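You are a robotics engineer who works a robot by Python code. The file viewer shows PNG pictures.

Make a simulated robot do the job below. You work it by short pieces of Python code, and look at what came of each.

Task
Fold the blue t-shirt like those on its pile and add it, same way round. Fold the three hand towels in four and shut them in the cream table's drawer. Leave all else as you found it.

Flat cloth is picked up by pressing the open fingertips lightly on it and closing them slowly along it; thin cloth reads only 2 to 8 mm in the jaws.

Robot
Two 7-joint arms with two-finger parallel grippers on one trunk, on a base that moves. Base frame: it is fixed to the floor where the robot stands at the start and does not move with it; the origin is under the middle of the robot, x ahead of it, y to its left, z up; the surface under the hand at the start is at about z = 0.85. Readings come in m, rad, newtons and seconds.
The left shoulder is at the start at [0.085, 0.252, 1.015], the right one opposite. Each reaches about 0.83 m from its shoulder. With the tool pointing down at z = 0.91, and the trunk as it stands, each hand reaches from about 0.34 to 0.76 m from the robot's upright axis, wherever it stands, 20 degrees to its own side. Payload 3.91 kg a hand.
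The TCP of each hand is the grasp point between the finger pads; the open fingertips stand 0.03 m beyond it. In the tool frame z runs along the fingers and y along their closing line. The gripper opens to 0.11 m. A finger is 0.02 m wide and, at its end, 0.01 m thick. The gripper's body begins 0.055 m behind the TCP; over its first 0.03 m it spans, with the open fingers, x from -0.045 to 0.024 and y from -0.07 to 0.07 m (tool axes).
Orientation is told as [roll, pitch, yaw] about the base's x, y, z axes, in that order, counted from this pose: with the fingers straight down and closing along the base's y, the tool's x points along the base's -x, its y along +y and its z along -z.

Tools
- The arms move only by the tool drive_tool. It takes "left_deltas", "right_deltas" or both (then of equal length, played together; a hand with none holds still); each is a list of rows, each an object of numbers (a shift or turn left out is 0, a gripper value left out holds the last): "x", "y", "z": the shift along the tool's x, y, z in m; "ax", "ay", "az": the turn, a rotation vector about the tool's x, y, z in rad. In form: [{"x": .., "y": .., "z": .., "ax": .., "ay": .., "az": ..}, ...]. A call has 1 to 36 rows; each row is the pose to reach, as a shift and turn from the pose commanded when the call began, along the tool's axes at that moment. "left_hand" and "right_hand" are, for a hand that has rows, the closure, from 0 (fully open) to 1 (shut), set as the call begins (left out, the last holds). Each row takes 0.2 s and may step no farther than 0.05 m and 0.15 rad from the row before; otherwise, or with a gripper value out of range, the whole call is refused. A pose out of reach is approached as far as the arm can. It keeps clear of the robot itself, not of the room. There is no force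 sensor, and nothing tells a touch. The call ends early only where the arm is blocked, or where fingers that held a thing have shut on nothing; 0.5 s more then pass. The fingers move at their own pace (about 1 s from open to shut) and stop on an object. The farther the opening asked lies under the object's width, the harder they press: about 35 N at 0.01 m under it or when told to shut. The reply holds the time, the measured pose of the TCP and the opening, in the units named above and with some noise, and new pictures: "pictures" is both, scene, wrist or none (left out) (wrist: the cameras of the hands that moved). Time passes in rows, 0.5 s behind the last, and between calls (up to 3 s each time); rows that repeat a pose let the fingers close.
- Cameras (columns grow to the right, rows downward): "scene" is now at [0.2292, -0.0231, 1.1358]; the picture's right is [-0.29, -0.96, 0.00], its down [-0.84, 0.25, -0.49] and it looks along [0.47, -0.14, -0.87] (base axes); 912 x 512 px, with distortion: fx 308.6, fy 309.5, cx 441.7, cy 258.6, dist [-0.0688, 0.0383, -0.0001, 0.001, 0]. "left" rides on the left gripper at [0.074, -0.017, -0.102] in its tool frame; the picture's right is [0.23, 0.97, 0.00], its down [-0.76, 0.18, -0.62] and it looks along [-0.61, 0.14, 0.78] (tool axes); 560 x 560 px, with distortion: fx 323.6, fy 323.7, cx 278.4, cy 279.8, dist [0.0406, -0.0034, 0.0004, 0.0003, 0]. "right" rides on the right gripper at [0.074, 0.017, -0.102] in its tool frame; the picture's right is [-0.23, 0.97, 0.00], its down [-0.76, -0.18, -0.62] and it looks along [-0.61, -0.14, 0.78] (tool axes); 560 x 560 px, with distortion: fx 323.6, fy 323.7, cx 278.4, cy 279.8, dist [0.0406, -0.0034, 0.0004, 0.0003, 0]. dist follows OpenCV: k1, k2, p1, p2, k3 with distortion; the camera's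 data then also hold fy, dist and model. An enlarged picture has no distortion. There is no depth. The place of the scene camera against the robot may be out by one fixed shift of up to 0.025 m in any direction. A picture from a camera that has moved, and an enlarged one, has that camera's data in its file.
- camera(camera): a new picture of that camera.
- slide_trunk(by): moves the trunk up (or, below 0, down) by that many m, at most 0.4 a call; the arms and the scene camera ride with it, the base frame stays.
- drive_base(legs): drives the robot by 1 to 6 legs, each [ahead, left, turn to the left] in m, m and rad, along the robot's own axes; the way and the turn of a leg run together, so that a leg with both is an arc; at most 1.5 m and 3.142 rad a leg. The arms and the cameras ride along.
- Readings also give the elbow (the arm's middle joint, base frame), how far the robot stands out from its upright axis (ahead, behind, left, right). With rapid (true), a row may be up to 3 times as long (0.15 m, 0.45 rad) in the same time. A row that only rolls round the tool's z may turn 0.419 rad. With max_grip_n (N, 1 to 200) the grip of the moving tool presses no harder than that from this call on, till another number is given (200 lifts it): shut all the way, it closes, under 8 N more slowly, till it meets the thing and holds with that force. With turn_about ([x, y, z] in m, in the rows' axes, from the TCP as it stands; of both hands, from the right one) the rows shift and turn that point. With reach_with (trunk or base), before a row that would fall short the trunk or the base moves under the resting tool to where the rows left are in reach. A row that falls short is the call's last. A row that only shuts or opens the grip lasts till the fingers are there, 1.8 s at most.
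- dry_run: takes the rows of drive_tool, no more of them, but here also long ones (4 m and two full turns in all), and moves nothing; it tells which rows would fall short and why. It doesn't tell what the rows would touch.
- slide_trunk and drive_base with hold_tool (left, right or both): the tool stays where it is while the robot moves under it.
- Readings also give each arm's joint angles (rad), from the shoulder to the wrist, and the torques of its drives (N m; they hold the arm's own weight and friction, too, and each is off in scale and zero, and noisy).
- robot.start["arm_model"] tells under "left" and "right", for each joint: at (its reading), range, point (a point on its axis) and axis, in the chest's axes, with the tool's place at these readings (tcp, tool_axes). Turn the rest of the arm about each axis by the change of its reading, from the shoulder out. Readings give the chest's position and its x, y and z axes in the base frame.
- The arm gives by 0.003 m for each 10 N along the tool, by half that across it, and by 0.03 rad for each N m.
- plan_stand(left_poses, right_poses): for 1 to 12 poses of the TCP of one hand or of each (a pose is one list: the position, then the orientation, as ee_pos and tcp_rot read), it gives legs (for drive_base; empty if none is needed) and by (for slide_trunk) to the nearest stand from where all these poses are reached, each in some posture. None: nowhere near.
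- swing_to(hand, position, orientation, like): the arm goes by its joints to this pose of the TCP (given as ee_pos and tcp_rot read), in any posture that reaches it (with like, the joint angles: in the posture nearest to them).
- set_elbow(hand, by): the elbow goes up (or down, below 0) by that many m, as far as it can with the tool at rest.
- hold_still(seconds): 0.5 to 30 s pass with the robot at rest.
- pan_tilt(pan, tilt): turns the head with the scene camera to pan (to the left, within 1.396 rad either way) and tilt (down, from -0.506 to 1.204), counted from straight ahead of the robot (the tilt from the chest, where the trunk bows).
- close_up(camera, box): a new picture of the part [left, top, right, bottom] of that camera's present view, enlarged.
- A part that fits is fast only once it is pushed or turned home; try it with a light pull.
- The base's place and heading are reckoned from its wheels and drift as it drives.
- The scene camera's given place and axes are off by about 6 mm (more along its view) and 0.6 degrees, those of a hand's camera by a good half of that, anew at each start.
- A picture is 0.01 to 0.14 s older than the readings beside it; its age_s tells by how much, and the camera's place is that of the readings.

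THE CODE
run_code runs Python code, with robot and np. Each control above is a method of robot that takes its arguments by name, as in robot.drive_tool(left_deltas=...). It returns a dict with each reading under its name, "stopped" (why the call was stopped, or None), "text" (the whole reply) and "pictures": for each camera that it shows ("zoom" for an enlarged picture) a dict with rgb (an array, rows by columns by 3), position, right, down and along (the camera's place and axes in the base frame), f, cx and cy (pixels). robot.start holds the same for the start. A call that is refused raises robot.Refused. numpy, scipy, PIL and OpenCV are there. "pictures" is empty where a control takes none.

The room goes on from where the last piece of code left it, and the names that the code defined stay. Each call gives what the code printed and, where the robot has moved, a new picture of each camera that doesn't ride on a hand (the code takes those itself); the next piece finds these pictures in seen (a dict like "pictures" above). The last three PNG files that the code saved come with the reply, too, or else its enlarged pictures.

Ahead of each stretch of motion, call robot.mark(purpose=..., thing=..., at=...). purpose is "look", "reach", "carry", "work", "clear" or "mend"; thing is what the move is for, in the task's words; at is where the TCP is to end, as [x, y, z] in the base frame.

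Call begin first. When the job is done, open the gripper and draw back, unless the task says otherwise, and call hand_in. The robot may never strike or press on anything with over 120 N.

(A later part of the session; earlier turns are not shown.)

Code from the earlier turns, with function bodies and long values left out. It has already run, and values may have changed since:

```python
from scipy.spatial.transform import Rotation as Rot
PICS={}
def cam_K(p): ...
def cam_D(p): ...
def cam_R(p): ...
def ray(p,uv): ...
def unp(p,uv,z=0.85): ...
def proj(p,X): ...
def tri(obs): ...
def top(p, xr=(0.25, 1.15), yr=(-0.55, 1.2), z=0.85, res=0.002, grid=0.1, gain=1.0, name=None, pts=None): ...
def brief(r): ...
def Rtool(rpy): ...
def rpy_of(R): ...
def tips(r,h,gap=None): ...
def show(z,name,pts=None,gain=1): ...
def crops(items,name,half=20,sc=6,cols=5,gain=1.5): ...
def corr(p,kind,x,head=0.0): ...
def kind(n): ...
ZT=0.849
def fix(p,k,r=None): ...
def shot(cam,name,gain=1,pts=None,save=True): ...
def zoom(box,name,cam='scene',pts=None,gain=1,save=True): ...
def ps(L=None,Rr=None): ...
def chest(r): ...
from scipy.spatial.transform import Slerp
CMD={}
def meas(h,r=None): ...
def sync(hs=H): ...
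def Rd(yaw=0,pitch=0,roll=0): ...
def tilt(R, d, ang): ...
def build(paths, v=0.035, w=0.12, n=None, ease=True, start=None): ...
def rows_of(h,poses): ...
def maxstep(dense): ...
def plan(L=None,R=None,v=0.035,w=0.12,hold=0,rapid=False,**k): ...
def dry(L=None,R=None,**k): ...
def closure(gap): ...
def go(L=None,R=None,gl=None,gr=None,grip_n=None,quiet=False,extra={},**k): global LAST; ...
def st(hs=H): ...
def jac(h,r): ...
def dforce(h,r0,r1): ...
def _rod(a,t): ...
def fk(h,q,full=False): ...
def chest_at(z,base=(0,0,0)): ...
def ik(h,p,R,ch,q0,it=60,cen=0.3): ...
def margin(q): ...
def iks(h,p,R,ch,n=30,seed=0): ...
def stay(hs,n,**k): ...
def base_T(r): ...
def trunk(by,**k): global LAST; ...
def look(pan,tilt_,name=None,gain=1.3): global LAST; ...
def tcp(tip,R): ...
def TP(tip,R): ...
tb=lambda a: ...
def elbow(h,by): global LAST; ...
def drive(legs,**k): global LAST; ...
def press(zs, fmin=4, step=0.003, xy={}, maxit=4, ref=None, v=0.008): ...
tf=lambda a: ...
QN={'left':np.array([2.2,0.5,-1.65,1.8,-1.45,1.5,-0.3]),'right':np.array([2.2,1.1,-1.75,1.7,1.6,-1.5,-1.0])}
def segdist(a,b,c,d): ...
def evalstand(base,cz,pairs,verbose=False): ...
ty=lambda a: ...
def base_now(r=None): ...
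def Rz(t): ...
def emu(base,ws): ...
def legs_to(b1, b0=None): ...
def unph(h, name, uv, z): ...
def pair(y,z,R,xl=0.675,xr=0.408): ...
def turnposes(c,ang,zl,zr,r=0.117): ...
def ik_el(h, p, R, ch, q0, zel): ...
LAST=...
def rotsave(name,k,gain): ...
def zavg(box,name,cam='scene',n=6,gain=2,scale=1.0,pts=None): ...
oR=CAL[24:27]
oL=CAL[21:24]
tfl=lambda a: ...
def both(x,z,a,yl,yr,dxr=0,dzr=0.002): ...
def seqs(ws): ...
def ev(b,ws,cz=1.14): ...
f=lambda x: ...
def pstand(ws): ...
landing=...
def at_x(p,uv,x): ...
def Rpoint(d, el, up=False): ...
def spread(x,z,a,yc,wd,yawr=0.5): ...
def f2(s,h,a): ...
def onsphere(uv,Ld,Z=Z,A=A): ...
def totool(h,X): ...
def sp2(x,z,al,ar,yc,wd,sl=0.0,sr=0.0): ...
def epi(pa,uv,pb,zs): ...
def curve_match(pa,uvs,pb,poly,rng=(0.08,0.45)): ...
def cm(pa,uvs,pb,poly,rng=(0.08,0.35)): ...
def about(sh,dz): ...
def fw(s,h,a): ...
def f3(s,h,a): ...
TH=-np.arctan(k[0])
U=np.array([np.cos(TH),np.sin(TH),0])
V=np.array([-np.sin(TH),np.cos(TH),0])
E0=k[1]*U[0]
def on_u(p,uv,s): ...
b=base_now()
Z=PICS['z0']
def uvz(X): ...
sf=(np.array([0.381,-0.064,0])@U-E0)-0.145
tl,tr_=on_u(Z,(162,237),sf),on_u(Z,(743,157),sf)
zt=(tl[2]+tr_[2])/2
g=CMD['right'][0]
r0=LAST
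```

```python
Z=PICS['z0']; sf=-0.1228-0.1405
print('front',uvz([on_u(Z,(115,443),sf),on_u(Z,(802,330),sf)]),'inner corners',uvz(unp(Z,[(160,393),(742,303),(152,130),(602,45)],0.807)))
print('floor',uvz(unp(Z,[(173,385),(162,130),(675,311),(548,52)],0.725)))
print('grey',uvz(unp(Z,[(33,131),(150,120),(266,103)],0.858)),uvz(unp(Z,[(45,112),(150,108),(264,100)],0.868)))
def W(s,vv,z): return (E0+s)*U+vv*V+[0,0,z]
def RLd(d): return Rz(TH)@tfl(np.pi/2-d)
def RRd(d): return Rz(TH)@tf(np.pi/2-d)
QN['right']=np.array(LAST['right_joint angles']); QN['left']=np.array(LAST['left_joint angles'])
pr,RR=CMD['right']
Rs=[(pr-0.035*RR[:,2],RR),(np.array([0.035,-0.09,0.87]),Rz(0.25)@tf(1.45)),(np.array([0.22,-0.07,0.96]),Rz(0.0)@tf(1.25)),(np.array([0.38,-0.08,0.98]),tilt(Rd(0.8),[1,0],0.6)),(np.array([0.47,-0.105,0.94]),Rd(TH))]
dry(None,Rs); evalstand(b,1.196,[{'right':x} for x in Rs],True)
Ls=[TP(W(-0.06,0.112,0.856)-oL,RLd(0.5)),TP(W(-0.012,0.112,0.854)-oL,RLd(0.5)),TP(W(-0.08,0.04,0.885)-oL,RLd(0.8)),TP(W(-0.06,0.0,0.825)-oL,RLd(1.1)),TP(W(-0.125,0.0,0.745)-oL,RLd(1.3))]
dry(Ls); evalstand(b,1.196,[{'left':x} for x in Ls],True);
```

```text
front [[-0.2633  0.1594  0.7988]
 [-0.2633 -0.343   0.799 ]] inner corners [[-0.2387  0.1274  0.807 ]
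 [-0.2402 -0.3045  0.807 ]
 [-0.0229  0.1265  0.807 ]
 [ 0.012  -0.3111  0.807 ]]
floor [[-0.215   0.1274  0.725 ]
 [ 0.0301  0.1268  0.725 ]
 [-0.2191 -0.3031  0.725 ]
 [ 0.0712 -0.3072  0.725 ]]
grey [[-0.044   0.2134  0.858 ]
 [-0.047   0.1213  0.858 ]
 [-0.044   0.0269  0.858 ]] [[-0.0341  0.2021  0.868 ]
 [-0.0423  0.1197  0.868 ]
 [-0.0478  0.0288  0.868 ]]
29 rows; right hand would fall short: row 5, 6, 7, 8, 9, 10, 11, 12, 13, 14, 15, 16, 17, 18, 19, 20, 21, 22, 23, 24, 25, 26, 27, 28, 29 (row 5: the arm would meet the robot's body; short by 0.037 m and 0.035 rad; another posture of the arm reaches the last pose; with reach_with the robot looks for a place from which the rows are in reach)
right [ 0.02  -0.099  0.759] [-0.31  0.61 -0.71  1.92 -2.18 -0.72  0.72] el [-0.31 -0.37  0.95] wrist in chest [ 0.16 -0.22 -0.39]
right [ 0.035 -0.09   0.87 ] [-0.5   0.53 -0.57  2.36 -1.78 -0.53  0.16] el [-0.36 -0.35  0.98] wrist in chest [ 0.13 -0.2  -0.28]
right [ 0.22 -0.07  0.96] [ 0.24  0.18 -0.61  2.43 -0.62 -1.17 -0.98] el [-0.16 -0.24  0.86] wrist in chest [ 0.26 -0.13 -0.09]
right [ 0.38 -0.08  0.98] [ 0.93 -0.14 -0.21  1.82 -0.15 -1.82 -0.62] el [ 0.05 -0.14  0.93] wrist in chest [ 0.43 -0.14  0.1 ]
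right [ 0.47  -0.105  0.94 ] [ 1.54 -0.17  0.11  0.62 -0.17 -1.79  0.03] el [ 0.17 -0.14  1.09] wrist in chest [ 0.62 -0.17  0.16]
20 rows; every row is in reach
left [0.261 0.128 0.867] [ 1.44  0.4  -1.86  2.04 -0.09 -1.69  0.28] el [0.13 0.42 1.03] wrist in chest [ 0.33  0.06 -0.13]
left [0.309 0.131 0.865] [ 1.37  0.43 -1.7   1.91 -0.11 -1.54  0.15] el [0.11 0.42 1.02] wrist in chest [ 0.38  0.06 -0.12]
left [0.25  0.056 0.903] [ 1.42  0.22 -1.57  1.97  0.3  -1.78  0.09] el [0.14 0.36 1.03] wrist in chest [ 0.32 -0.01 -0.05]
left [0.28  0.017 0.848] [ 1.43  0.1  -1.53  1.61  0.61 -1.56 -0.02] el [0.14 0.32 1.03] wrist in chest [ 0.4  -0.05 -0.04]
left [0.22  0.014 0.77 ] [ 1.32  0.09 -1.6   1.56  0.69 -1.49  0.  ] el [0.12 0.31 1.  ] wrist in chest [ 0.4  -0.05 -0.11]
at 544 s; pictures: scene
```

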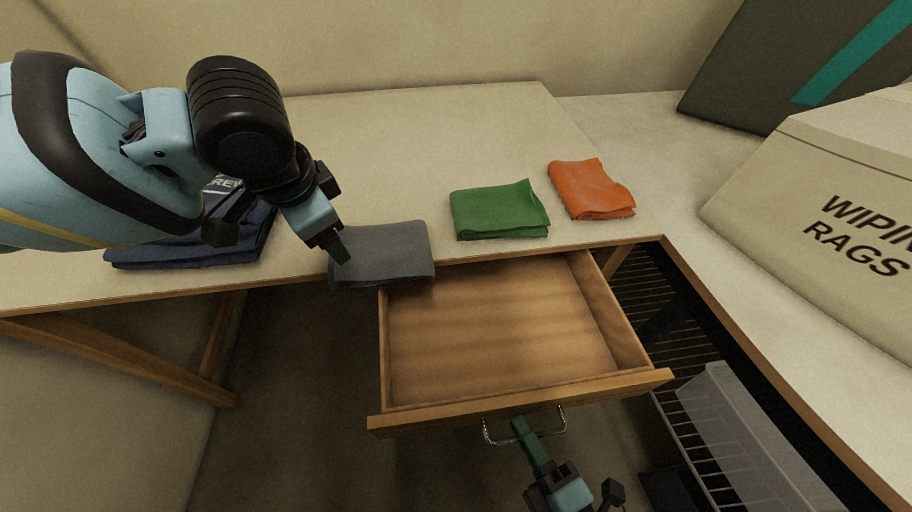

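```python
def trace(h,ws,every=2,cen=0.1,it=6,**k):
    d=plan(**{('L' if h=='left' else 'R'):ws},**k)[h]; ch=chest_at(LAST['chest position'][2],base_now()); q=np.array(LAST[h+'_joint angles'])
    for i,(p,Rm) in enumerate(d):
        q,e,el=ik(h,p,Rm,ch,q,it=it,cen=cen)
        if i%every==0 or i==len(d)-1:
            P=fk(h,q,True)[2]; P=ch[0]+P@ch[1].T; print(i,np.round(p,2),q.round(2),'el',el.round(2),'wr',P[5].round(2),round(e,3))
for nm,Rs in {'a':[(pr-0.035*RR[:,2],RR),(np.array([0.03,-0.16,0.87]),Rz(0.25)@tf(1.4)),(np.array([0.17,-0.19,0.95]),Rz(0.15)@tf(1.15)),(np.array([0.33,-0.17,0.98]),tilt(Rd(1.0),[1,0],0.7)),(np.array([0.46,-0.12,0.94]),Rd(0.3))],
 'b':[(pr-0.035*RR[:,2],RR),(np.array([0.03,-0.12,0.87]),Rz(0.55)@tf(1.35)),(np.array([0.18,-0.13,0.95]),Rz(0.45)@tf(1.2)),(np.array([0.33,-0.12,0.98]),Rz(0.0)@tf(1.0)),(np.array([0.46,-0.12,0.94]),Rd(0.9))]}.items():
    print(nm); dry(None,Rs); trace('right',Rs,3)
```

```text
a
27 rows; right hand would fall short: row 7, 8, 9, 10, 11, 12, 13, 14, 15, 16, 17, 18, 19, 20, 21, 22, 23, 24, 25, 26, 27 (row 7: joint 4 at its end (1 is at the shoulder); short by 0.019 m and 0.035 rad; another posture of the arm reaches the last pose; with reach_with the robot looks for a place from which the rows are in reach)
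0 [ 0.03 -0.09  0.76] [-0.39  0.44 -0.51  1.91 -2.46 -0.54  0.92] el [-0.34 -0.32  0.95] wr [-0.15 -0.15  0.77] 0.0
3 [ 0.02 -0.14  0.82] [-0.62  0.47 -0.31  2.2  -2.34 -0.4   0.83] el [-0.38 -0.34  1.  ] wr [-0.16 -0.19  0.85] 0.0
6 [ 0.06 -0.17  0.9 ] [-0.72  0.09  0.06  2.49 -2.19  0.22  0.69] el [-0.43 -0.22  1.01] wr [-0.13 -0.22  0.93] 0.048
9 [ 0.16 -0.19  0.95] [-0.15 -0.25  0.22  2.49 -2.69  1.06  1.04] el [-0.28 -0.12  0.89] wr [-0.   -0.22  0.97] 0.121
12 [ 0.23 -0.19  0.97] [ 0.3  -0.27  0.15  2.49 -2.84  1.48  1.43] el [-0.14 -0.11  0.87] wr [ 0.08 -0.2   1.06] 0.123
15 [ 0.3  -0.18  0.98] [ 0.67  0.32 -0.23  2.28 -2.84  1.72  2.39] el [-0.02 -0.29  0.89] wr [ 0.16 -0.18  1.11] 0.066
18 [ 0.36 -0.16  0.98] [ 0.97  0.33 -0.38  1.95 -2.84  1.86  2.74] el [ 0.06 -0.29  0.94] wr [ 0.25 -0.16  1.14] 0.003
21 [ 0.41 -0.15  0.97] [ 1.17  0.19 -0.39  1.55 -2.84  1.95  2.9 ] el [ 0.11 -0.24  0.98] wr [ 0.35 -0.14  1.15] 0.0
24 [ 0.45 -0.13  0.95] [ 1.38  0.04 -0.33  1.01 -2.84  1.92  2.98] el [ 0.15 -0.19  1.04] wr [ 0.43 -0.12  1.14] 0.02
26 [ 0.46 -0.12  0.94] [ 1.48 -0.01 -0.29  0.77 -2.84  1.86  2.98] el [ 0.16 -0.18  1.07] wr [ 0.46 -0.12  1.13] 0.034
b
26 rows; right hand would fall short: row 6, 7, 8, 9, 10, 11, 12, 13, 14, 15, 16, 17, 18, 19, 20, 21, 22, 23, 24, 25, 26 (row 6: joint 4 at its end (1 is at the shoulder); short by 0.005 m and 0.0 rad; another posture of the arm reaches the last pose; with reach_with the robot looks for a place from which the rows are in reach)
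0 [ 0.03 -0.09  0.76] [-0.39  0.44 -0.51  1.91 -2.46 -0.55  0.92] el [-0.34 -0.32  0.95] wr [-0.15 -0.15  0.77] 0.0
3 [ 0.02 -0.12  0.83] [-0.59  0.58 -0.33  2.28 -2.35 -0.25  0.86] el [-0.36 -0.37  1.  ] wr [-0.14 -0.2   0.86] 0.0
6 [ 0.07 -0.13  0.91] [-0.6   0.31 -0.01  2.49 -2.31  0.39  0.88] el [-0.39 -0.29  0.98] wr [-0.1  -0.22  0.93] 0.067
9 [ 0.17 -0.13  0.95] [-0.07  0.08  0.04  2.49 -2.59  1.01  1.18] el [-0.26 -0.22  0.87] wr [ 0.02 -0.21  0.99] 0.06
12 [ 0.28 -0.12  0.97] [ 0.38 -0.11 -0.09  2.4  -2.84  1.35  1.44] el [-0.11 -0.15  0.86] wr [ 0.11 -0.15  1.07] 0.134
15 [ 0.35 -0.12  0.98] [ 0.9   0.4  -0.58  2.09 -2.84  1.61  2.33] el [ 0.03 -0.3   0.93] wr [ 0.21 -0.11  1.1 ] 0.1
18 [ 0.41 -0.12  0.98] [ 1.18  0.34 -0.65  1.72 -2.8   1.75  2.51] el [ 0.1  -0.29  0.99] wr [ 0.3  -0.1   1.13] 0.0
21 [ 0.45 -0.12  0.97] [ 1.35  0.19 -0.58  1.28 -2.7   1.83  2.53] el [ 0.14 -0.24  1.03] wr [ 0.39 -0.11  1.15] 0.0
24 [ 0.46 -0.12  0.94] [ 1.5   0.08 -0.52  0.82 -2.64  1.83  2.55] el [ 0.16 -0.2   1.07] wr [ 0.45 -0.12  1.13] 0.0
25 [ 0.46 -0.12  0.94] [ 1.52  0.07 -0.51  0.76 -2.64  1.83  2.55] el [ 0.17 -0.2   1.08] wr [ 0.46 -0.12  1.13] 0.0
at 544 s; pictures: scene
```

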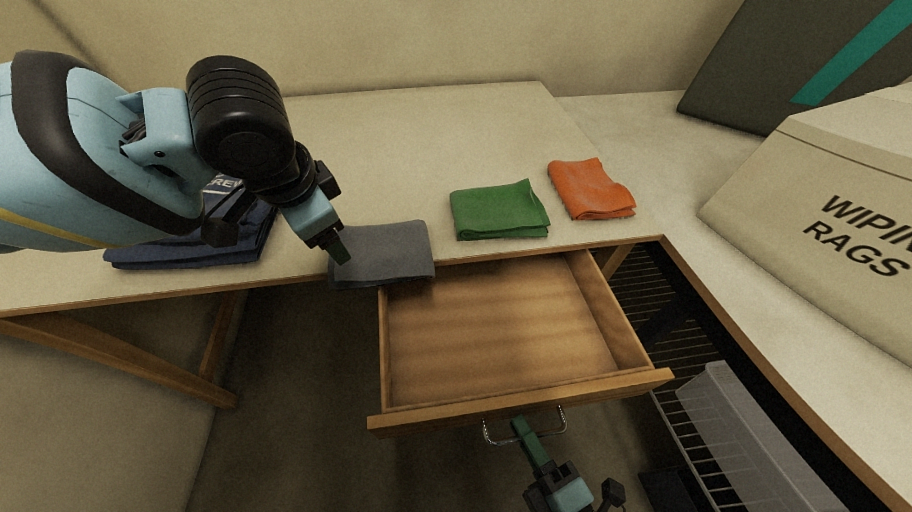

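```python
Rs=[(pr-0.033*RR[:,2],RR),(np.array([0.035,-0.17,0.875]),Rz(0.15)@tf(1.8)),(np.array([0.14,-0.22,0.925]),Rz(-0.15)@tf(1.75)),(np.array([0.28,-0.27,0.96]),Rz(-0.35)@tf(1.45)),(np.array([0.39,-0.30,0.99]),tilt(Rd(0.8),[1,-0.25],1.0)),(np.array([0.47,-0.325,0.955]),tilt(Rd(TH),U[:2],0.6))]
dry(None,Rs); trace('right',Rs,2,cen=0.1,it=14)
```

```text
29 rows; every row is in reach
0 [ 0.03 -0.09  0.76] [-0.37  0.47 -0.56  1.91 -2.37 -0.57  0.86] el [-0.33 -0.33  0.94] wr [-0.15 -0.15  0.77] 0.0
2 [ 0.02 -0.12  0.78] [-0.37  0.59 -0.62  1.95 -2.29 -0.78  0.81] el [-0.32 -0.36  0.96] wr [-0.16 -0.17  0.78] 0.0
4 [ 0.03 -0.16  0.86] [-0.42  0.72 -0.6   2.12 -2.21 -0.94  0.74] el [-0.31 -0.4   0.99] wr [-0.15 -0.19  0.82] 0.0
6 [ 0.06 -0.19  0.9 ] [-0.42  0.75 -0.53  2.24 -2.05 -0.98  0.61] el [-0.31 -0.41  0.99] wr [-0.13 -0.2   0.86] 0.0
8 [ 0.12 -0.21  0.92] [-0.3   0.65 -0.41  2.3  -1.75 -0.87  0.35] el [-0.29 -0.38  0.96] wr [-0.06 -0.19  0.88] 0.0
10 [ 0.19 -0.24  0.94] [-0.14  0.55 -0.29  2.34 -1.28 -0.79 -0.05] el [-0.26 -0.36  0.92] wr [ 0.   -0.2   0.92] 0.0
12 [ 0.25 -0.26  0.95] [ 0.12  0.54 -0.27  2.31 -0.83 -0.93 -0.4 ] el [-0.19 -0.36  0.9 ] wr [ 0.07 -0.2   0.96] 0.0
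14 [ 0.3  -0.28  0.97] [ 0.34  0.53 -0.25  2.24 -0.5  -1.09 -0.55] el [-0.13 -0.35  0.9 ] wr [ 0.13 -0.21  1.  ] 0.0
16 [ 0.34 -0.29  0.98] [ 0.52  0.5  -0.2   2.16 -0.21 -1.22 -0.59] el [-0.07 -0.35  0.9 ] wr [ 0.18 -0.23  1.05] 0.0
18 [ 0.38 -0.3   0.99] [ 0.68  0.47 -0.14  2.04  0.02 -1.33 -0.59] el [-0.03 -0.34  0.91] wr [ 0.22 -0.25  1.08] 0.0
20 [ 0.4  -0.3   0.99] [ 0.81  0.41 -0.09  1.9   0.13 -1.42 -0.53] el [ 0.01 -0.32  0.93] wr [ 0.26 -0.27  1.1 ] 0.0
22 [ 0.43 -0.31  0.99] [ 0.91  0.36 -0.06  1.75  0.18 -1.48 -0.43] el [ 0.04 -0.31  0.94] wr [ 0.29 -0.28  1.11] 0.0
24 [ 0.45 -0.32  0.98] [ 1.01  0.32 -0.01  1.59  0.23 -1.52 -0.33] el [ 0.07 -0.3   0.95] wr [ 0.33 -0.3   1.12] 0.0
26 [ 0.46 -0.32  0.96] [ 1.08  0.3   0.03  1.43  0.28 -1.53 -0.22] el [ 0.08 -0.29  0.97] wr [ 0.35 -0.32  1.12] 0.0
28 [ 0.47 -0.32  0.96] [ 1.11  0.3   0.05  1.36  0.32 -1.53 -0.15] el [ 0.09 -0.29  0.98] wr [ 0.36 -0.33  1.11] 0.0
at 544 s; pictures: scene
```

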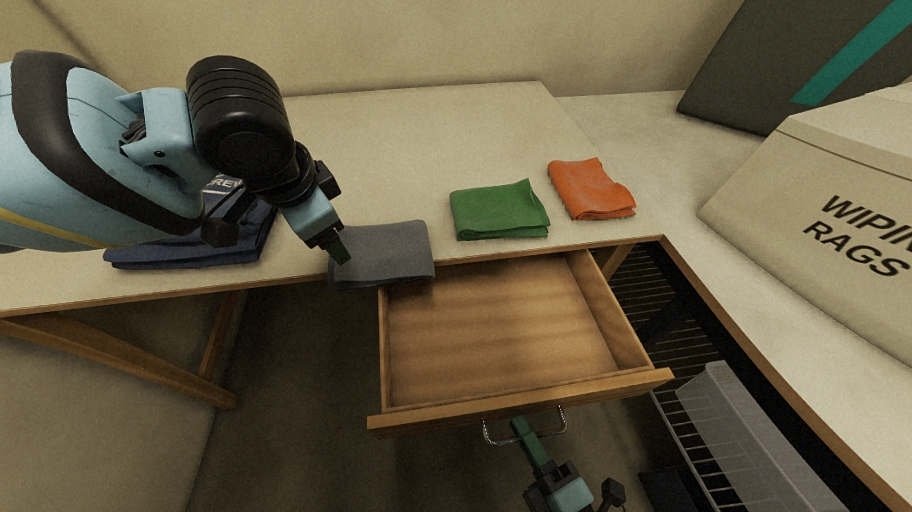

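```python
sync(['left'])
Rs[0]=(pr-0.043*RR[:,2],RR); Rs[1]=(np.array([0.025,-0.17,0.875]),Rz(0.15)@tf(1.8))
pl,RL=CMD['left']; pg=TP(W(-0.075,0.112,0.855)-oL,RLd(0.5)); mid=(np.array([0.245,0.15,0.93]),RLd(0.8))
def lerp(a,c,t): return (a[0]+(c[0]-a[0])*t,Slerp([0,1],Rot.from_matrix([a[1],c[1]]))(t).as_matrix())
Ls=[lerp((pl,RL),mid,0.1),lerp((pl,RL),mid,0.45),lerp((pl,RL),mid,0.8),lerp(mid,pg,0.2),lerp(mid,pg,0.75),pg]
r=dry(Ls,Rs)
if 'every row' in r['text']:
    robot.mark(purpose='clear',thing="cream table's drawer",at=Rs[0][0].round(3).tolist())
    stay(['right'],2,gr=0.04,grip_n=200,quiet=True)
    robot.mark(purpose='reach',thing='grey hand towel',at=pg[0].round(3).tolist())
    go(Ls,Rs,v=0.03,gl=0.06)
    shot('left','l0',gain=1.8)
    shot('right','r0',gain=1.6,pts=landing('right',ZT+0.02))
```

```text
29 rows; every row is in reach
left [0.2454 0.1274 0.8658] err mm [-0.4 -0.2  0.2] rot err [-0.002 -0.004  0.002] gap 0.0597 q [ 1.55  0.35 -1.99  2.06 -0.03 -1.74  0.41] elbow [0.14 0.4  1.05]
right [ 0.4668 -0.3247  0.9549] err mm [-3.2  0.3 -0.1] rot err [ 0.001  0.007 -0.002] gap 0.0397 q [ 1.12  0.2   0.19  1.37  0.19 -1.57 -0.26] elbow [ 0.1  -0.26  0.97]
t 552.5 base [-0.196, 0.0602, -0.0] chest [-0.1673, 0.0629, 1.1959]
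at 552 s; pictures: scene, l0.png, r0.png
```

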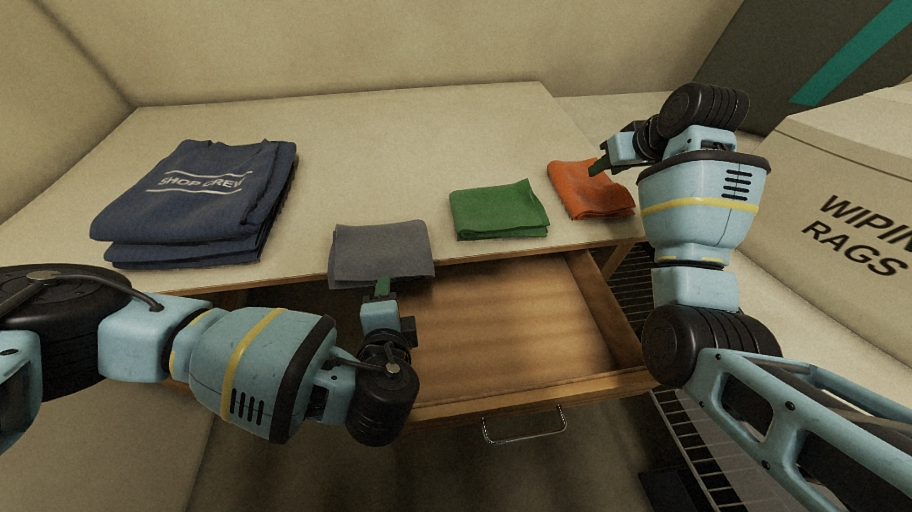

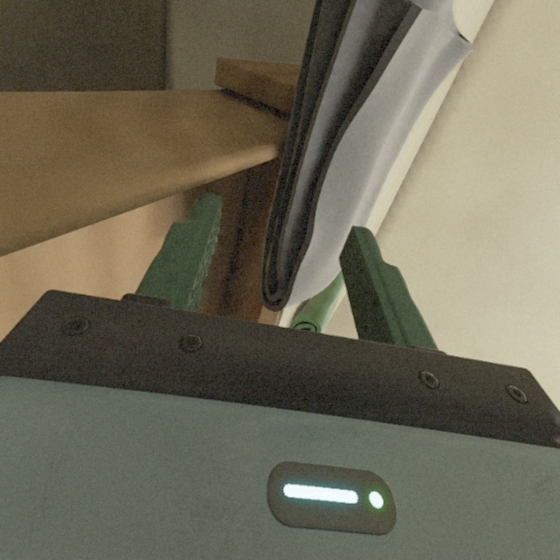

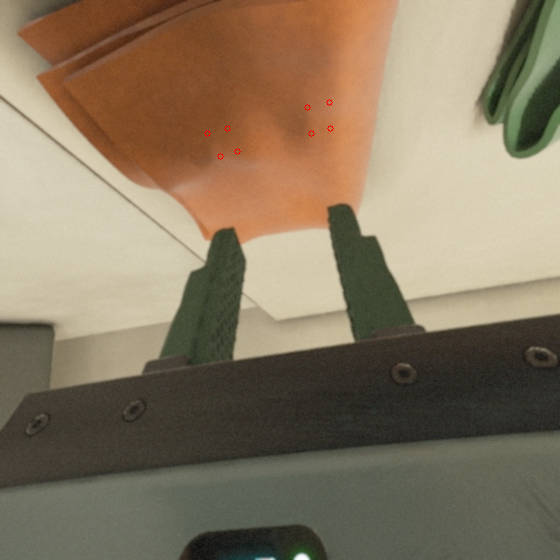

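```python
P=PICS['l0']
for nm,uvs in (('bottom',[(300,70),(288,130),(277,180),(268,230),(262,285)]),('top',[(385,60),(345,120),(328,170),(305,240),(287,295)])):
    print(nm,uvz([on_u(P,uv,-0.045) for uv in uvs]).round(3).tolist())
print('wall top',uvz([unp(P,uv,0.807) for uv in ((0,248),(150,195),(275,152))]).round(3).tolist())
print(uvz(tips(LAST,'left')+oL).round(3))
zoom([180,60,420,300],'l1',cam='left',gain=1.9)
```

```text
bottom [[-0.045, 0.169, 0.833], [-0.045, 0.144, 0.834], [-0.045, 0.119, 0.834], [-0.045, 0.088, 0.836], [-0.045, 0.048, 0.841]]
top [[-0.045, 0.181, 0.867], [-0.045, 0.157, 0.859], [-0.045, 0.134, 0.859], [-0.045, 0.093, 0.86], [-0.045, 0.051, 0.86]]
wall top [[-0.163, 0.116, 0.807], [-0.107, 0.116, 0.807], [0.002, 0.116, 0.807]]
[[-0.061  0.122  0.882]
 [-0.061  0.102  0.882]
 [-0.056  0.122  0.89 ]
 [-0.056  0.102  0.89 ]
 [-0.09   0.122  0.829]
 [-0.09   0.102  0.829]
 [-0.094  0.122  0.82 ]
 [-0.094  0.102  0.82 ]]
at 552 s; pictures: l1.png
```

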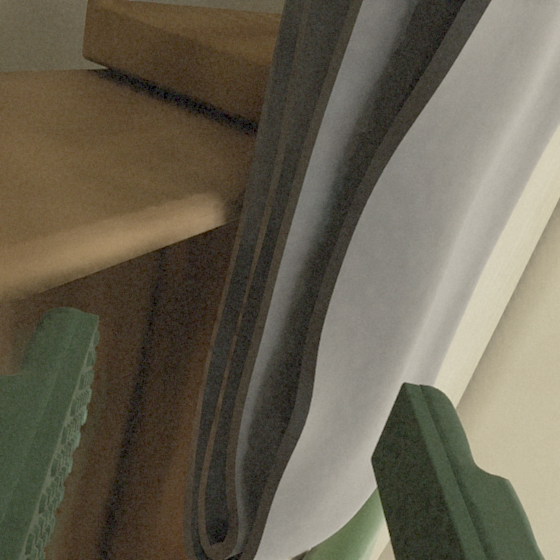

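```python
RO=tilt(Rd(TH),U[:2],0.55)
Ls=[TP(W(-0.055,0.10,0.849)-oL,RLd(0.5)),TP(W(-0.012,0.10,0.850)-oL,RLd(0.5))]
oc=W(0.15,-0.357,0)-oR; oc[2]=0
Rs=[TP(oc+[0,0,0.905],RO),TP(oc+[0,0,0.886],RO)]
r=dry(Ls,Rs)
if 'every row' in r['text']:
    robot.mark(purpose='reach',thing='grey hand towel',at=Ls[-1][0].round(3).tolist())
    go(Ls,Rs,v=0.018,gr=0.07)
    zoom([150,90,420,360],'l1',cam='left',gain=1.9)
    shot('right','r0',gain=1.6,pts=landing('right',ZT+0.02))
```

```text
5 rows; every row is in reach
left [0.309  0.1185 0.8615] err mm [-0.4 -0.5  0.9] rot err [ 0.    -0.002  0.001] gap 0.0597 q [ 1.59  0.32 -1.95  1.87  0.04 -1.56  0.38] elbow [0.15 0.39 1.07]
right [ 0.5054 -0.3307  0.9113] err mm [-3.8  1.  -0.3] rot err [-0.004  0.009 -0.004] gap 0.0696 q [ 1.23  0.21  0.16  1.03  0.17 -1.39 -0.29] elbow [ 0.12 -0.26  1.  ]
t 554.4 base [-0.196, 0.0602, -0.0] chest [-0.1678, 0.063, 1.1964]
at 554 s; pictures: scene, l1.png, r0.png
```

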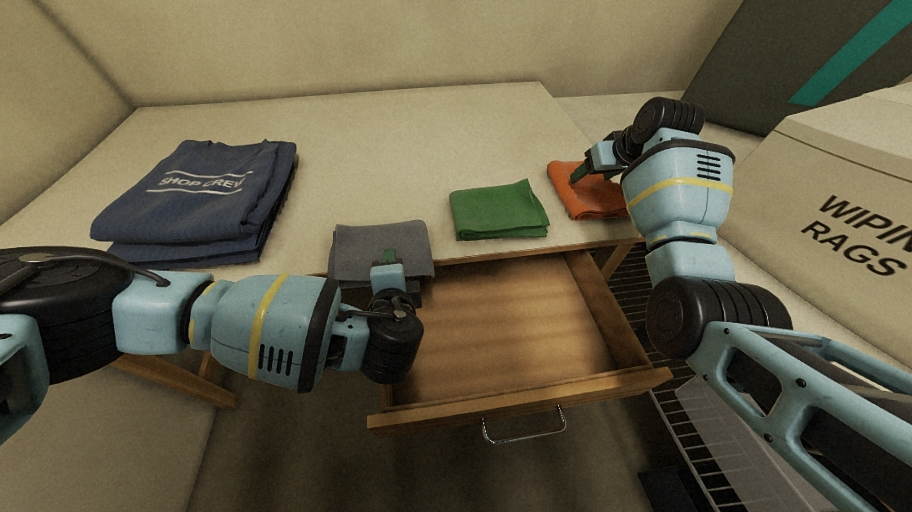

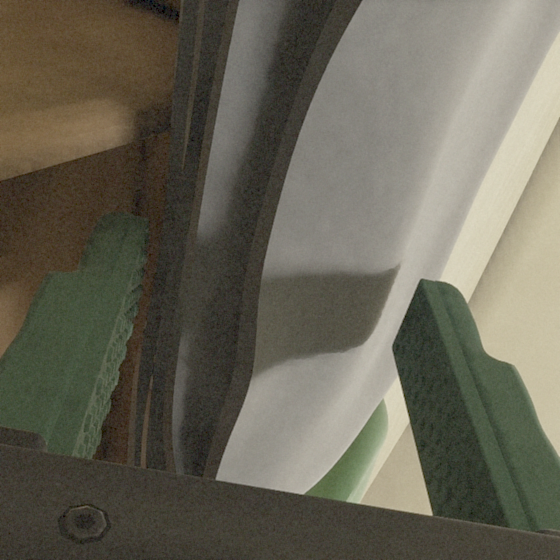

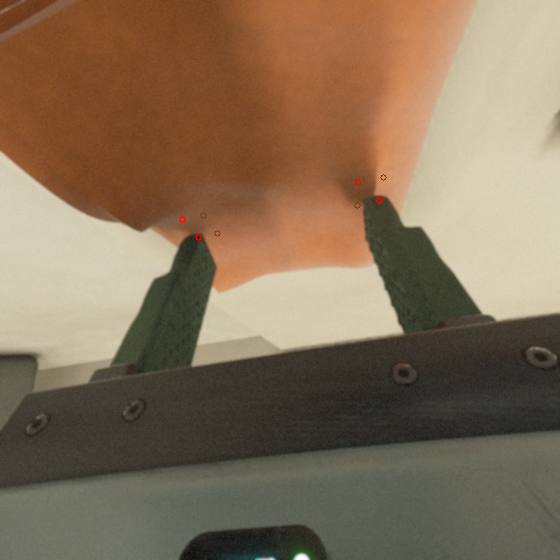

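```python
robot.mark(purpose='reach',thing='grey hand towel',at=(CMD['left'][0]+[0,0,0.007]).round(3).tolist())
r0=LAST
go([(CMD['left'][0]+[0,0,0.007],None)],[(CMD['right'][0]-[0,0,0.018],None)],n=4,hold=1,ease=False,gl=0.0,grip_n=25)
print(dforce('right',r0,LAST),dforce('left',r0,LAST))
zoom([150,90,420,360],'l1',cam='left',gain=1.9)
```

```text
left [0.309  0.1184 0.8689] err mm [-0.4 -0.6  1.3] rot err [ 0.    -0.004  0.001] gap 0.0128 q [ 1.6   0.33 -1.94  1.89  0.05 -1.57  0.37] elbow [0.15 0.4  1.07]
right [ 0.5053 -0.3315  0.8939] err mm [-3.9  0.2  0.3] rot err [-0.003  0.007 -0.004] gap 0.0696 q [ 1.21  0.2   0.16  1.    0.17 -1.35 -0.3 ] elbow [ 0.11 -0.26  1.  ]
t 555.9 base [-0.196, 0.0602, -0.0] chest [-0.1679, 0.063, 1.1964]
[-0.1033 -0.5491  1.6995] [ 1.4154 -1.3465 -0.3359]
at 556 s; pictures: scene, l1.png
```

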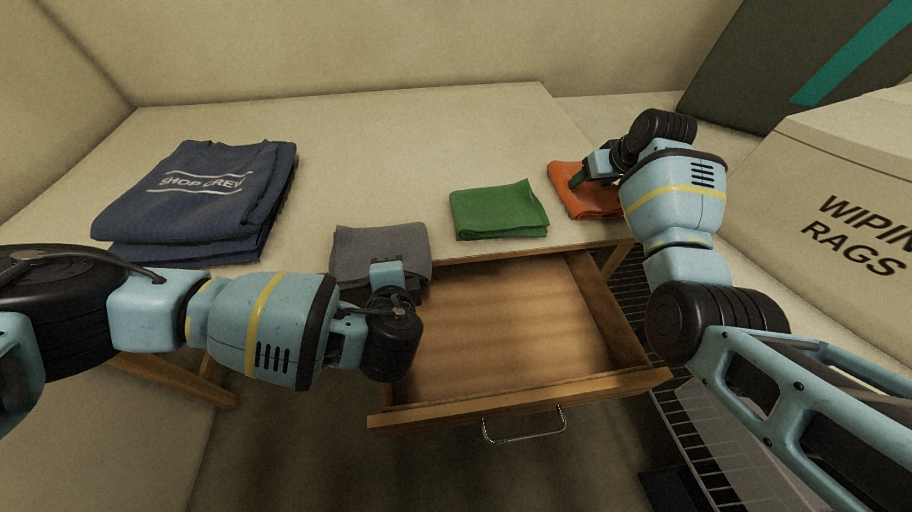

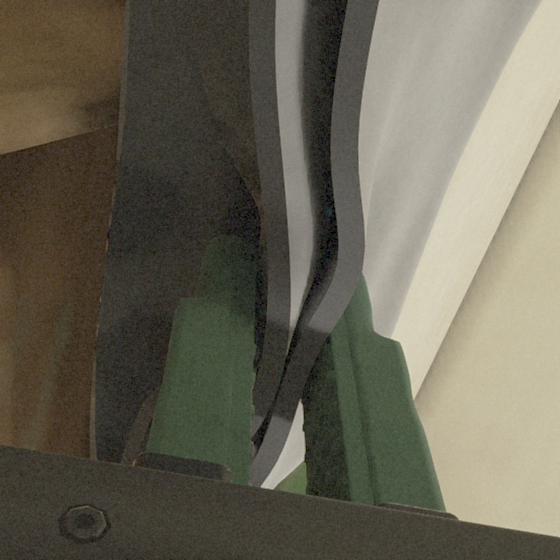

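```python
zavg([130,100,400,370],'l1',cam='left',n=6,gain=2.4,scale=1.5)
zavg([0,0,560,560],'l0',cam='left',n=4,gain=2.3,scale=1.3)
zavg([320,215,450,310],'z0',n=4,gain=2.3)
```

```text
at 556 s; pictures: l1.png, l0.png, z0.png
```

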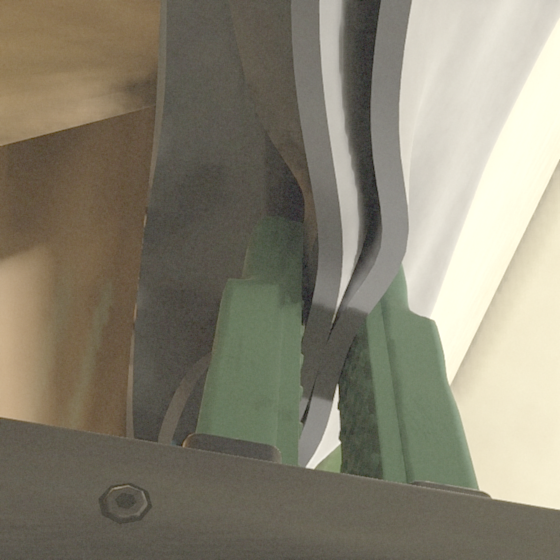

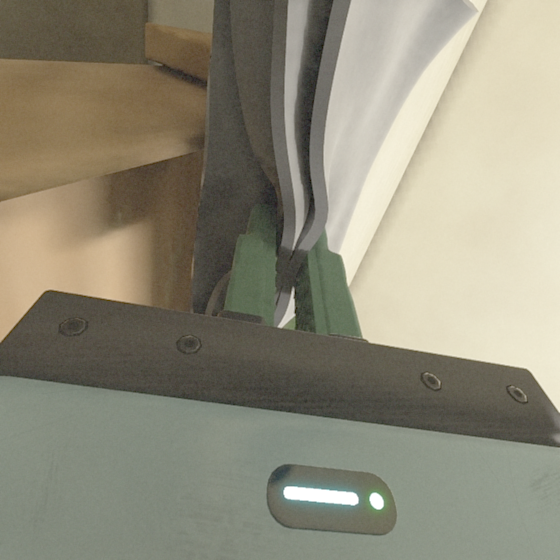

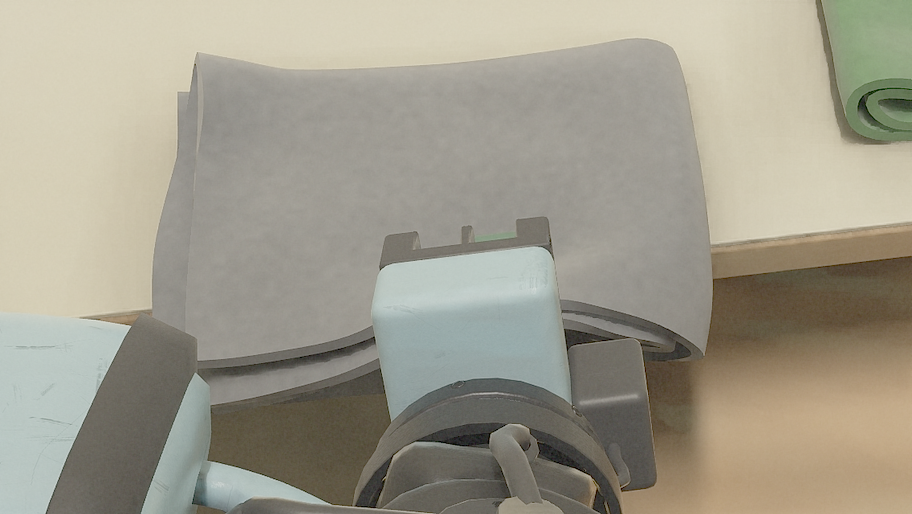

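```python
p=PICS['s0']; oe=uvz(unp(p,[(572,220),(600,219),(634,216)],ZT+0.003)); print(oe)
ds=-0.034-oe[:,0].mean(); print(ds)
pr,RR=CMD['right']; pr=pr-[0,0,0.0035]
Ls=[TP(W(-0.02,0.098,0.853)-oL,RLd(0.47)),TP(W(-0.045,0.093,0.847)-oL,RLd(0.38))]
Rs=[(pr+0.03*ds*U,None),(pr+ds*U,None)]
r=dry(Ls,Rs)
if 'every row' in r['text']:
    robot.mark(purpose='mend',thing='grey hand towel',at=Ls[-1][0].round(3).tolist())
    go([(CMD['left'][0],None)],[(pr,None)],n=2,ease=False,gl=0.08,grip_n=200,quiet=True)
    go(Ls,Rs,v=0.016)
    zavg([130,100,400,370],'l1',cam='left',n=3,gain=2.2,scale=1.2)
    zavg([320,215,450,310],'z0',n=3,gain=2.2)
    shot('right','r0',gain=1.6)
```

```text
[[ 0.0624 -0.2815  0.852 ]
 [ 0.0569 -0.3436  0.852 ]
 [ 0.0553 -0.4234  0.852 ]]
-0.0922
5 rows; every row is in reach
left [0.2753 0.1096 0.8548] err mm [ 0.  -0.6  0.4] rot err [ 0.002 -0.006 -0.003] gap 0.0798 q [ 1.54  0.27 -2.03  1.9  -0.12 -1.71  0.45] elbow [0.15 0.38 1.05]
right [ 0.414  -0.3351  0.8922] err mm [-3.1  1.6  2.1] rot err [-0.006  0.004 -0.002] gap 0.0696 q [ 0.91  0.2   0.23  1.52  0.22 -1.57 -0.28] elbow [ 0.04 -0.26  0.93]
t 560.2 base [-0.196, 0.0602, -0.0] chest [-0.1678, 0.063, 1.1961]
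at 560 s; pictures: scene, l1.png, z0.png, r0.png
```

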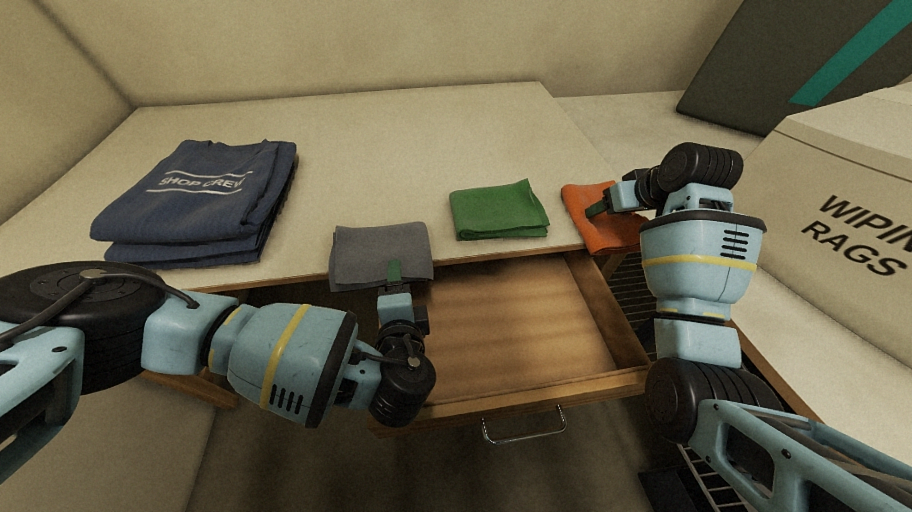

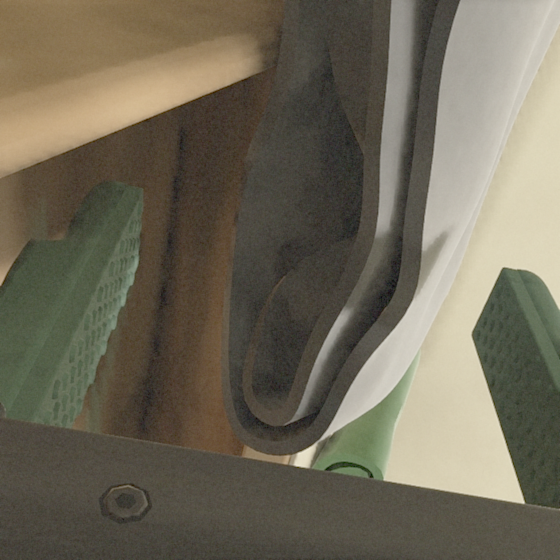

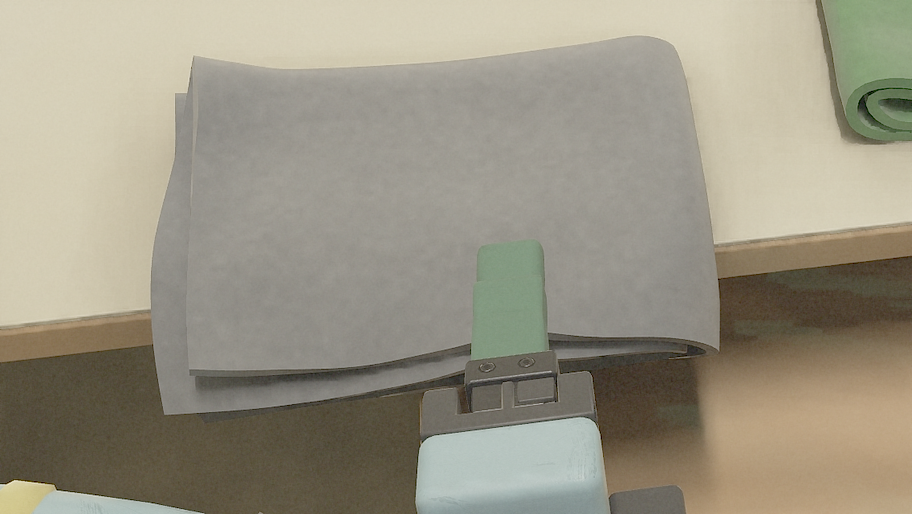

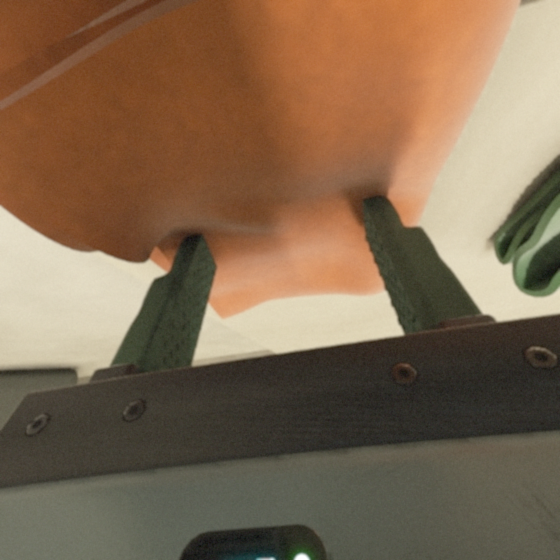

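```python
def on_v(p,uv,vv):
    o=np.array(p['position']); d=ray(p,uv)[0]; return o+d*((vv-o@V)/(d@V))
P=PICS['l1']
for vv in (0.093,0.12):
  for nm,uvs in (('bottom',[(290,30),(262,120),(240,200),(232,245),(228,290),(225,340)]),('layer2',[(335,60),(362,150),(350,238),(290,270),(258,330)]),('layer3',[(380,60),(375,160),(368,240),(340,290)])):
    print(vv,nm,uvz([on_v(P,uv,vv) for uv in uvs])[:,[0,2]].round(3).tolist())
print(uvz(P['position']),uvz(tips(LAST,'left')+oL).round(3)[4:])
print('table edge px',proj(P,np.array([W(0,0.093,0.849),W(0,0.093,0.824),W(0,0.12,0.849),W(0,0.12,0.824)])).round())
zavg([0,0,560,560],'l0',cam='left',n=4,gain=2.3,scale=1.3,pts=np.array([W(0,vv,z) for vv in np.arange(0.0,0.24,0.03) for z in (0.849,0.824)]));
```

```text
0.093 bottom [[0.145, 0.761], [0.025, 0.802], [-0.031, 0.822], [-0.052, 0.831], [-0.069, 0.838], [-0.084, 0.845]]
0.093 layer2 [[0.122, 0.792], [0.031, 0.834], [-0.028, 0.851], [-0.053, 0.845], [-0.077, 0.849]]
0.093 layer3 [[0.148, 0.805], [0.027, 0.84], [-0.026, 0.855], [-0.052, 0.857]]
0.12 bottom [[0.027, 0.805], [-0.049, 0.831], [-0.084, 0.844], [-0.098, 0.849], [-0.108, 0.854], [-0.117, 0.858]]
0.12 layer2 [[0.012, 0.825], [-0.045, 0.851], [-0.082, 0.862], [-0.098, 0.858], [-0.113, 0.86]]
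0.12 layer3 [[0.029, 0.833], [-0.048, 0.855], [-0.081, 0.864], [-0.098, 0.865]]
[[-0.1752  0.1663  0.8801]] [[-0.06   0.102  0.81 ]
 [-0.06   0.082  0.81 ]
 [-0.063  0.102  0.801]
 [-0.063  0.082  0.801]]
table edge px [[376. 198.]
 [294. 166.]
 [407.  99.]
 [317.  67.]]
at 560 s; pictures: l0.png
```

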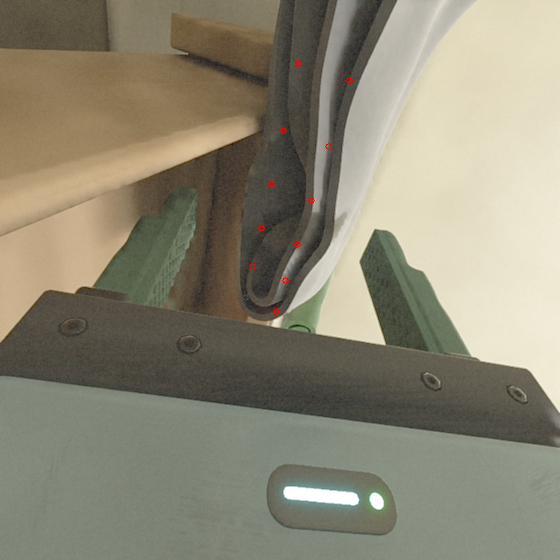

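```python
pr,RR=CMD['right']
Ls=[TP(W(-0.02,0.09,0.847)-oL,RLd(0.38)),TP(W(0.003,0.09,0.848)-oL,RLd(0.38)),TP(W(0.003,0.09,0.868)-oL,RLd(0.38))]
Rs=[(pr+[0,0,0.025],None),(pr+[0.01,0.04,0.05],None),(pr+[0.015,0.09,0.06],None)]
r=dry(Ls,Rs)
if 'every row' in r['text']:
    robot.mark(purpose='mend',thing='grey hand towel',at=Ls[-1][0].round(3).tolist())
    go(Ls,Rs,v=0.016,gl=0.086)
    zavg([100,100,400,400],'l1',cam='left',n=3,gain=2.2,scale=1.2)
    zavg([320,215,450,310],'z0',n=3,gain=2.2)
```

```text
6 rows; every row is in reach
left [0.3239 0.109  0.8763] err mm [ 0.5 -0.8  0.9] rot err [ 0.002 -0.004 -0.003] gap 0.0858 q [ 1.6   0.28 -1.97  1.82 -0.06 -1.59  0.41] elbow [0.16 0.38 1.07]
right [ 0.4287 -0.2457  0.9511] err mm [-3.4  1.   1. ] rot err [ 0.001  0.007 -0.002] gap 0.0696 q [ 1.02  0.09  0.09  1.6   0.11 -1.72 -0.13] elbow [ 0.08 -0.22  0.94]
t 562.6 base [-0.196, 0.0602, -0.0] chest [-0.1674, 0.0629, 1.1956]
at 563 s; pictures: scene, l1.png, z0.png
```

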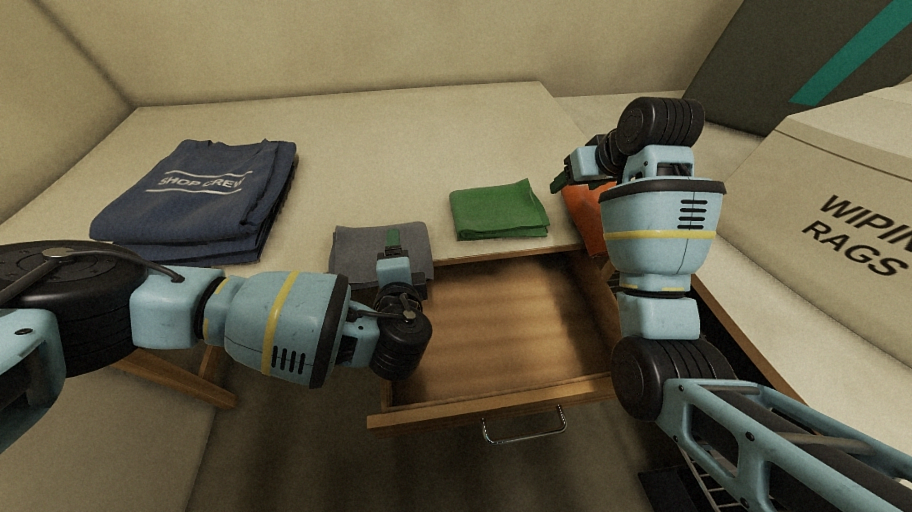

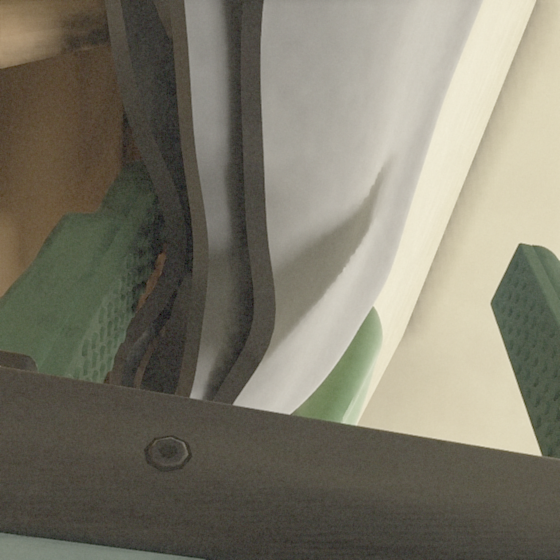

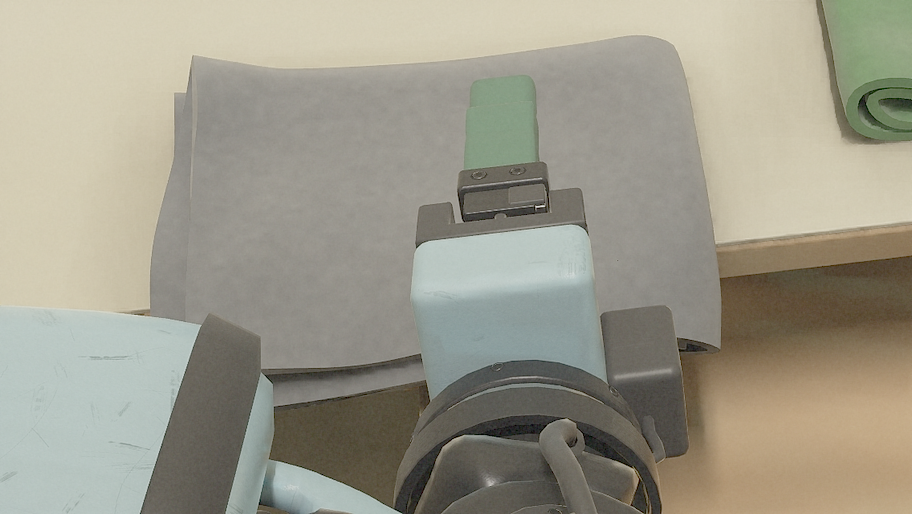

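```python
w=TP(W(-0.001,0.09,0.867)-oL,RLd(0.38))
robot.mark(purpose='reach',thing='grey hand towel',at=w[0].round(3).tolist())
go([w],None,n=3,hold=3,ease=False,gl=0.0,grip_n=25)
zavg([130,100,400,370],'l1',cam='left',n=3,gain=2.3,scale=1.3)
zavg([320,215,450,310],'z0',n=3,gain=2.2)
```

```text
left [0.3197 0.1085 0.8752] err mm [ 0.3 -1.1  0.8] rot err [ 0.002 -0.006 -0.002] gap 0.0302 q [ 1.6   0.28 -1.98  1.83 -0.06 -1.6   0.41] elbow [0.16 0.38 1.07]
t 564.4 base [-0.196, 0.0602, -0.0] chest [-0.1673, 0.0629, 1.1956]
at 565 s; pictures: scene, l1.png, z0.png
```

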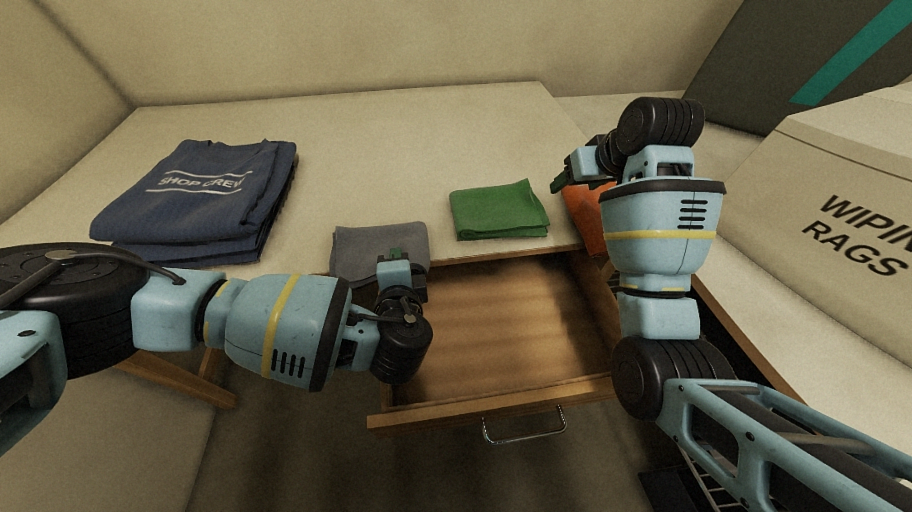

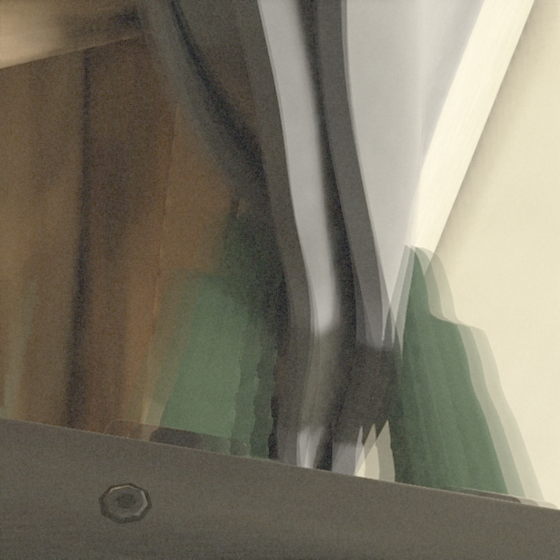

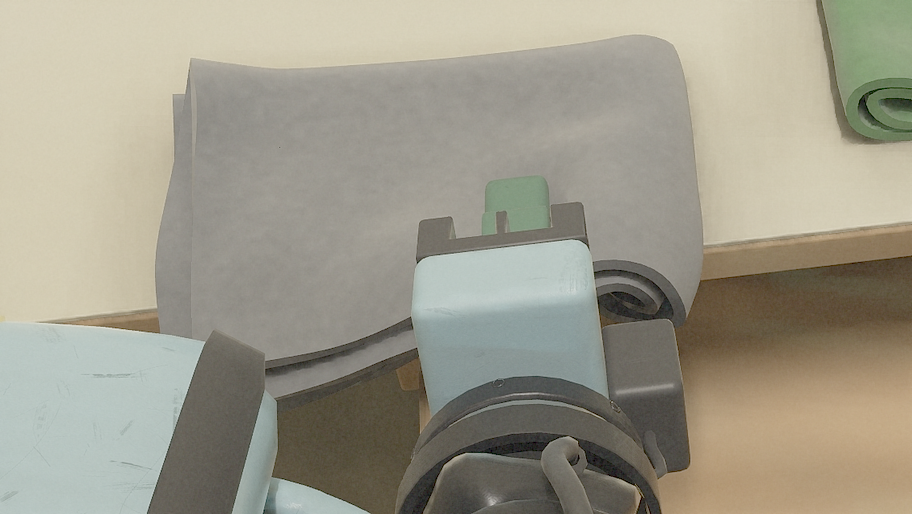

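```python
r=robot.camera(camera='left'); print(r.get('left_finger_gap'))
zavg([130,100,400,370],'l1',cam='left',n=5,gain=2.4,scale=1.5)
zavg([0,0,560,560],'l0',cam='left',n=3,gain=2.3,scale=1.3)
zavg([370,235,450,300],'z0',n=4,gain=2.4,scale=1.2)
```

```text
None
at 565 s; pictures: l1.png, l0.png, z0.png
```

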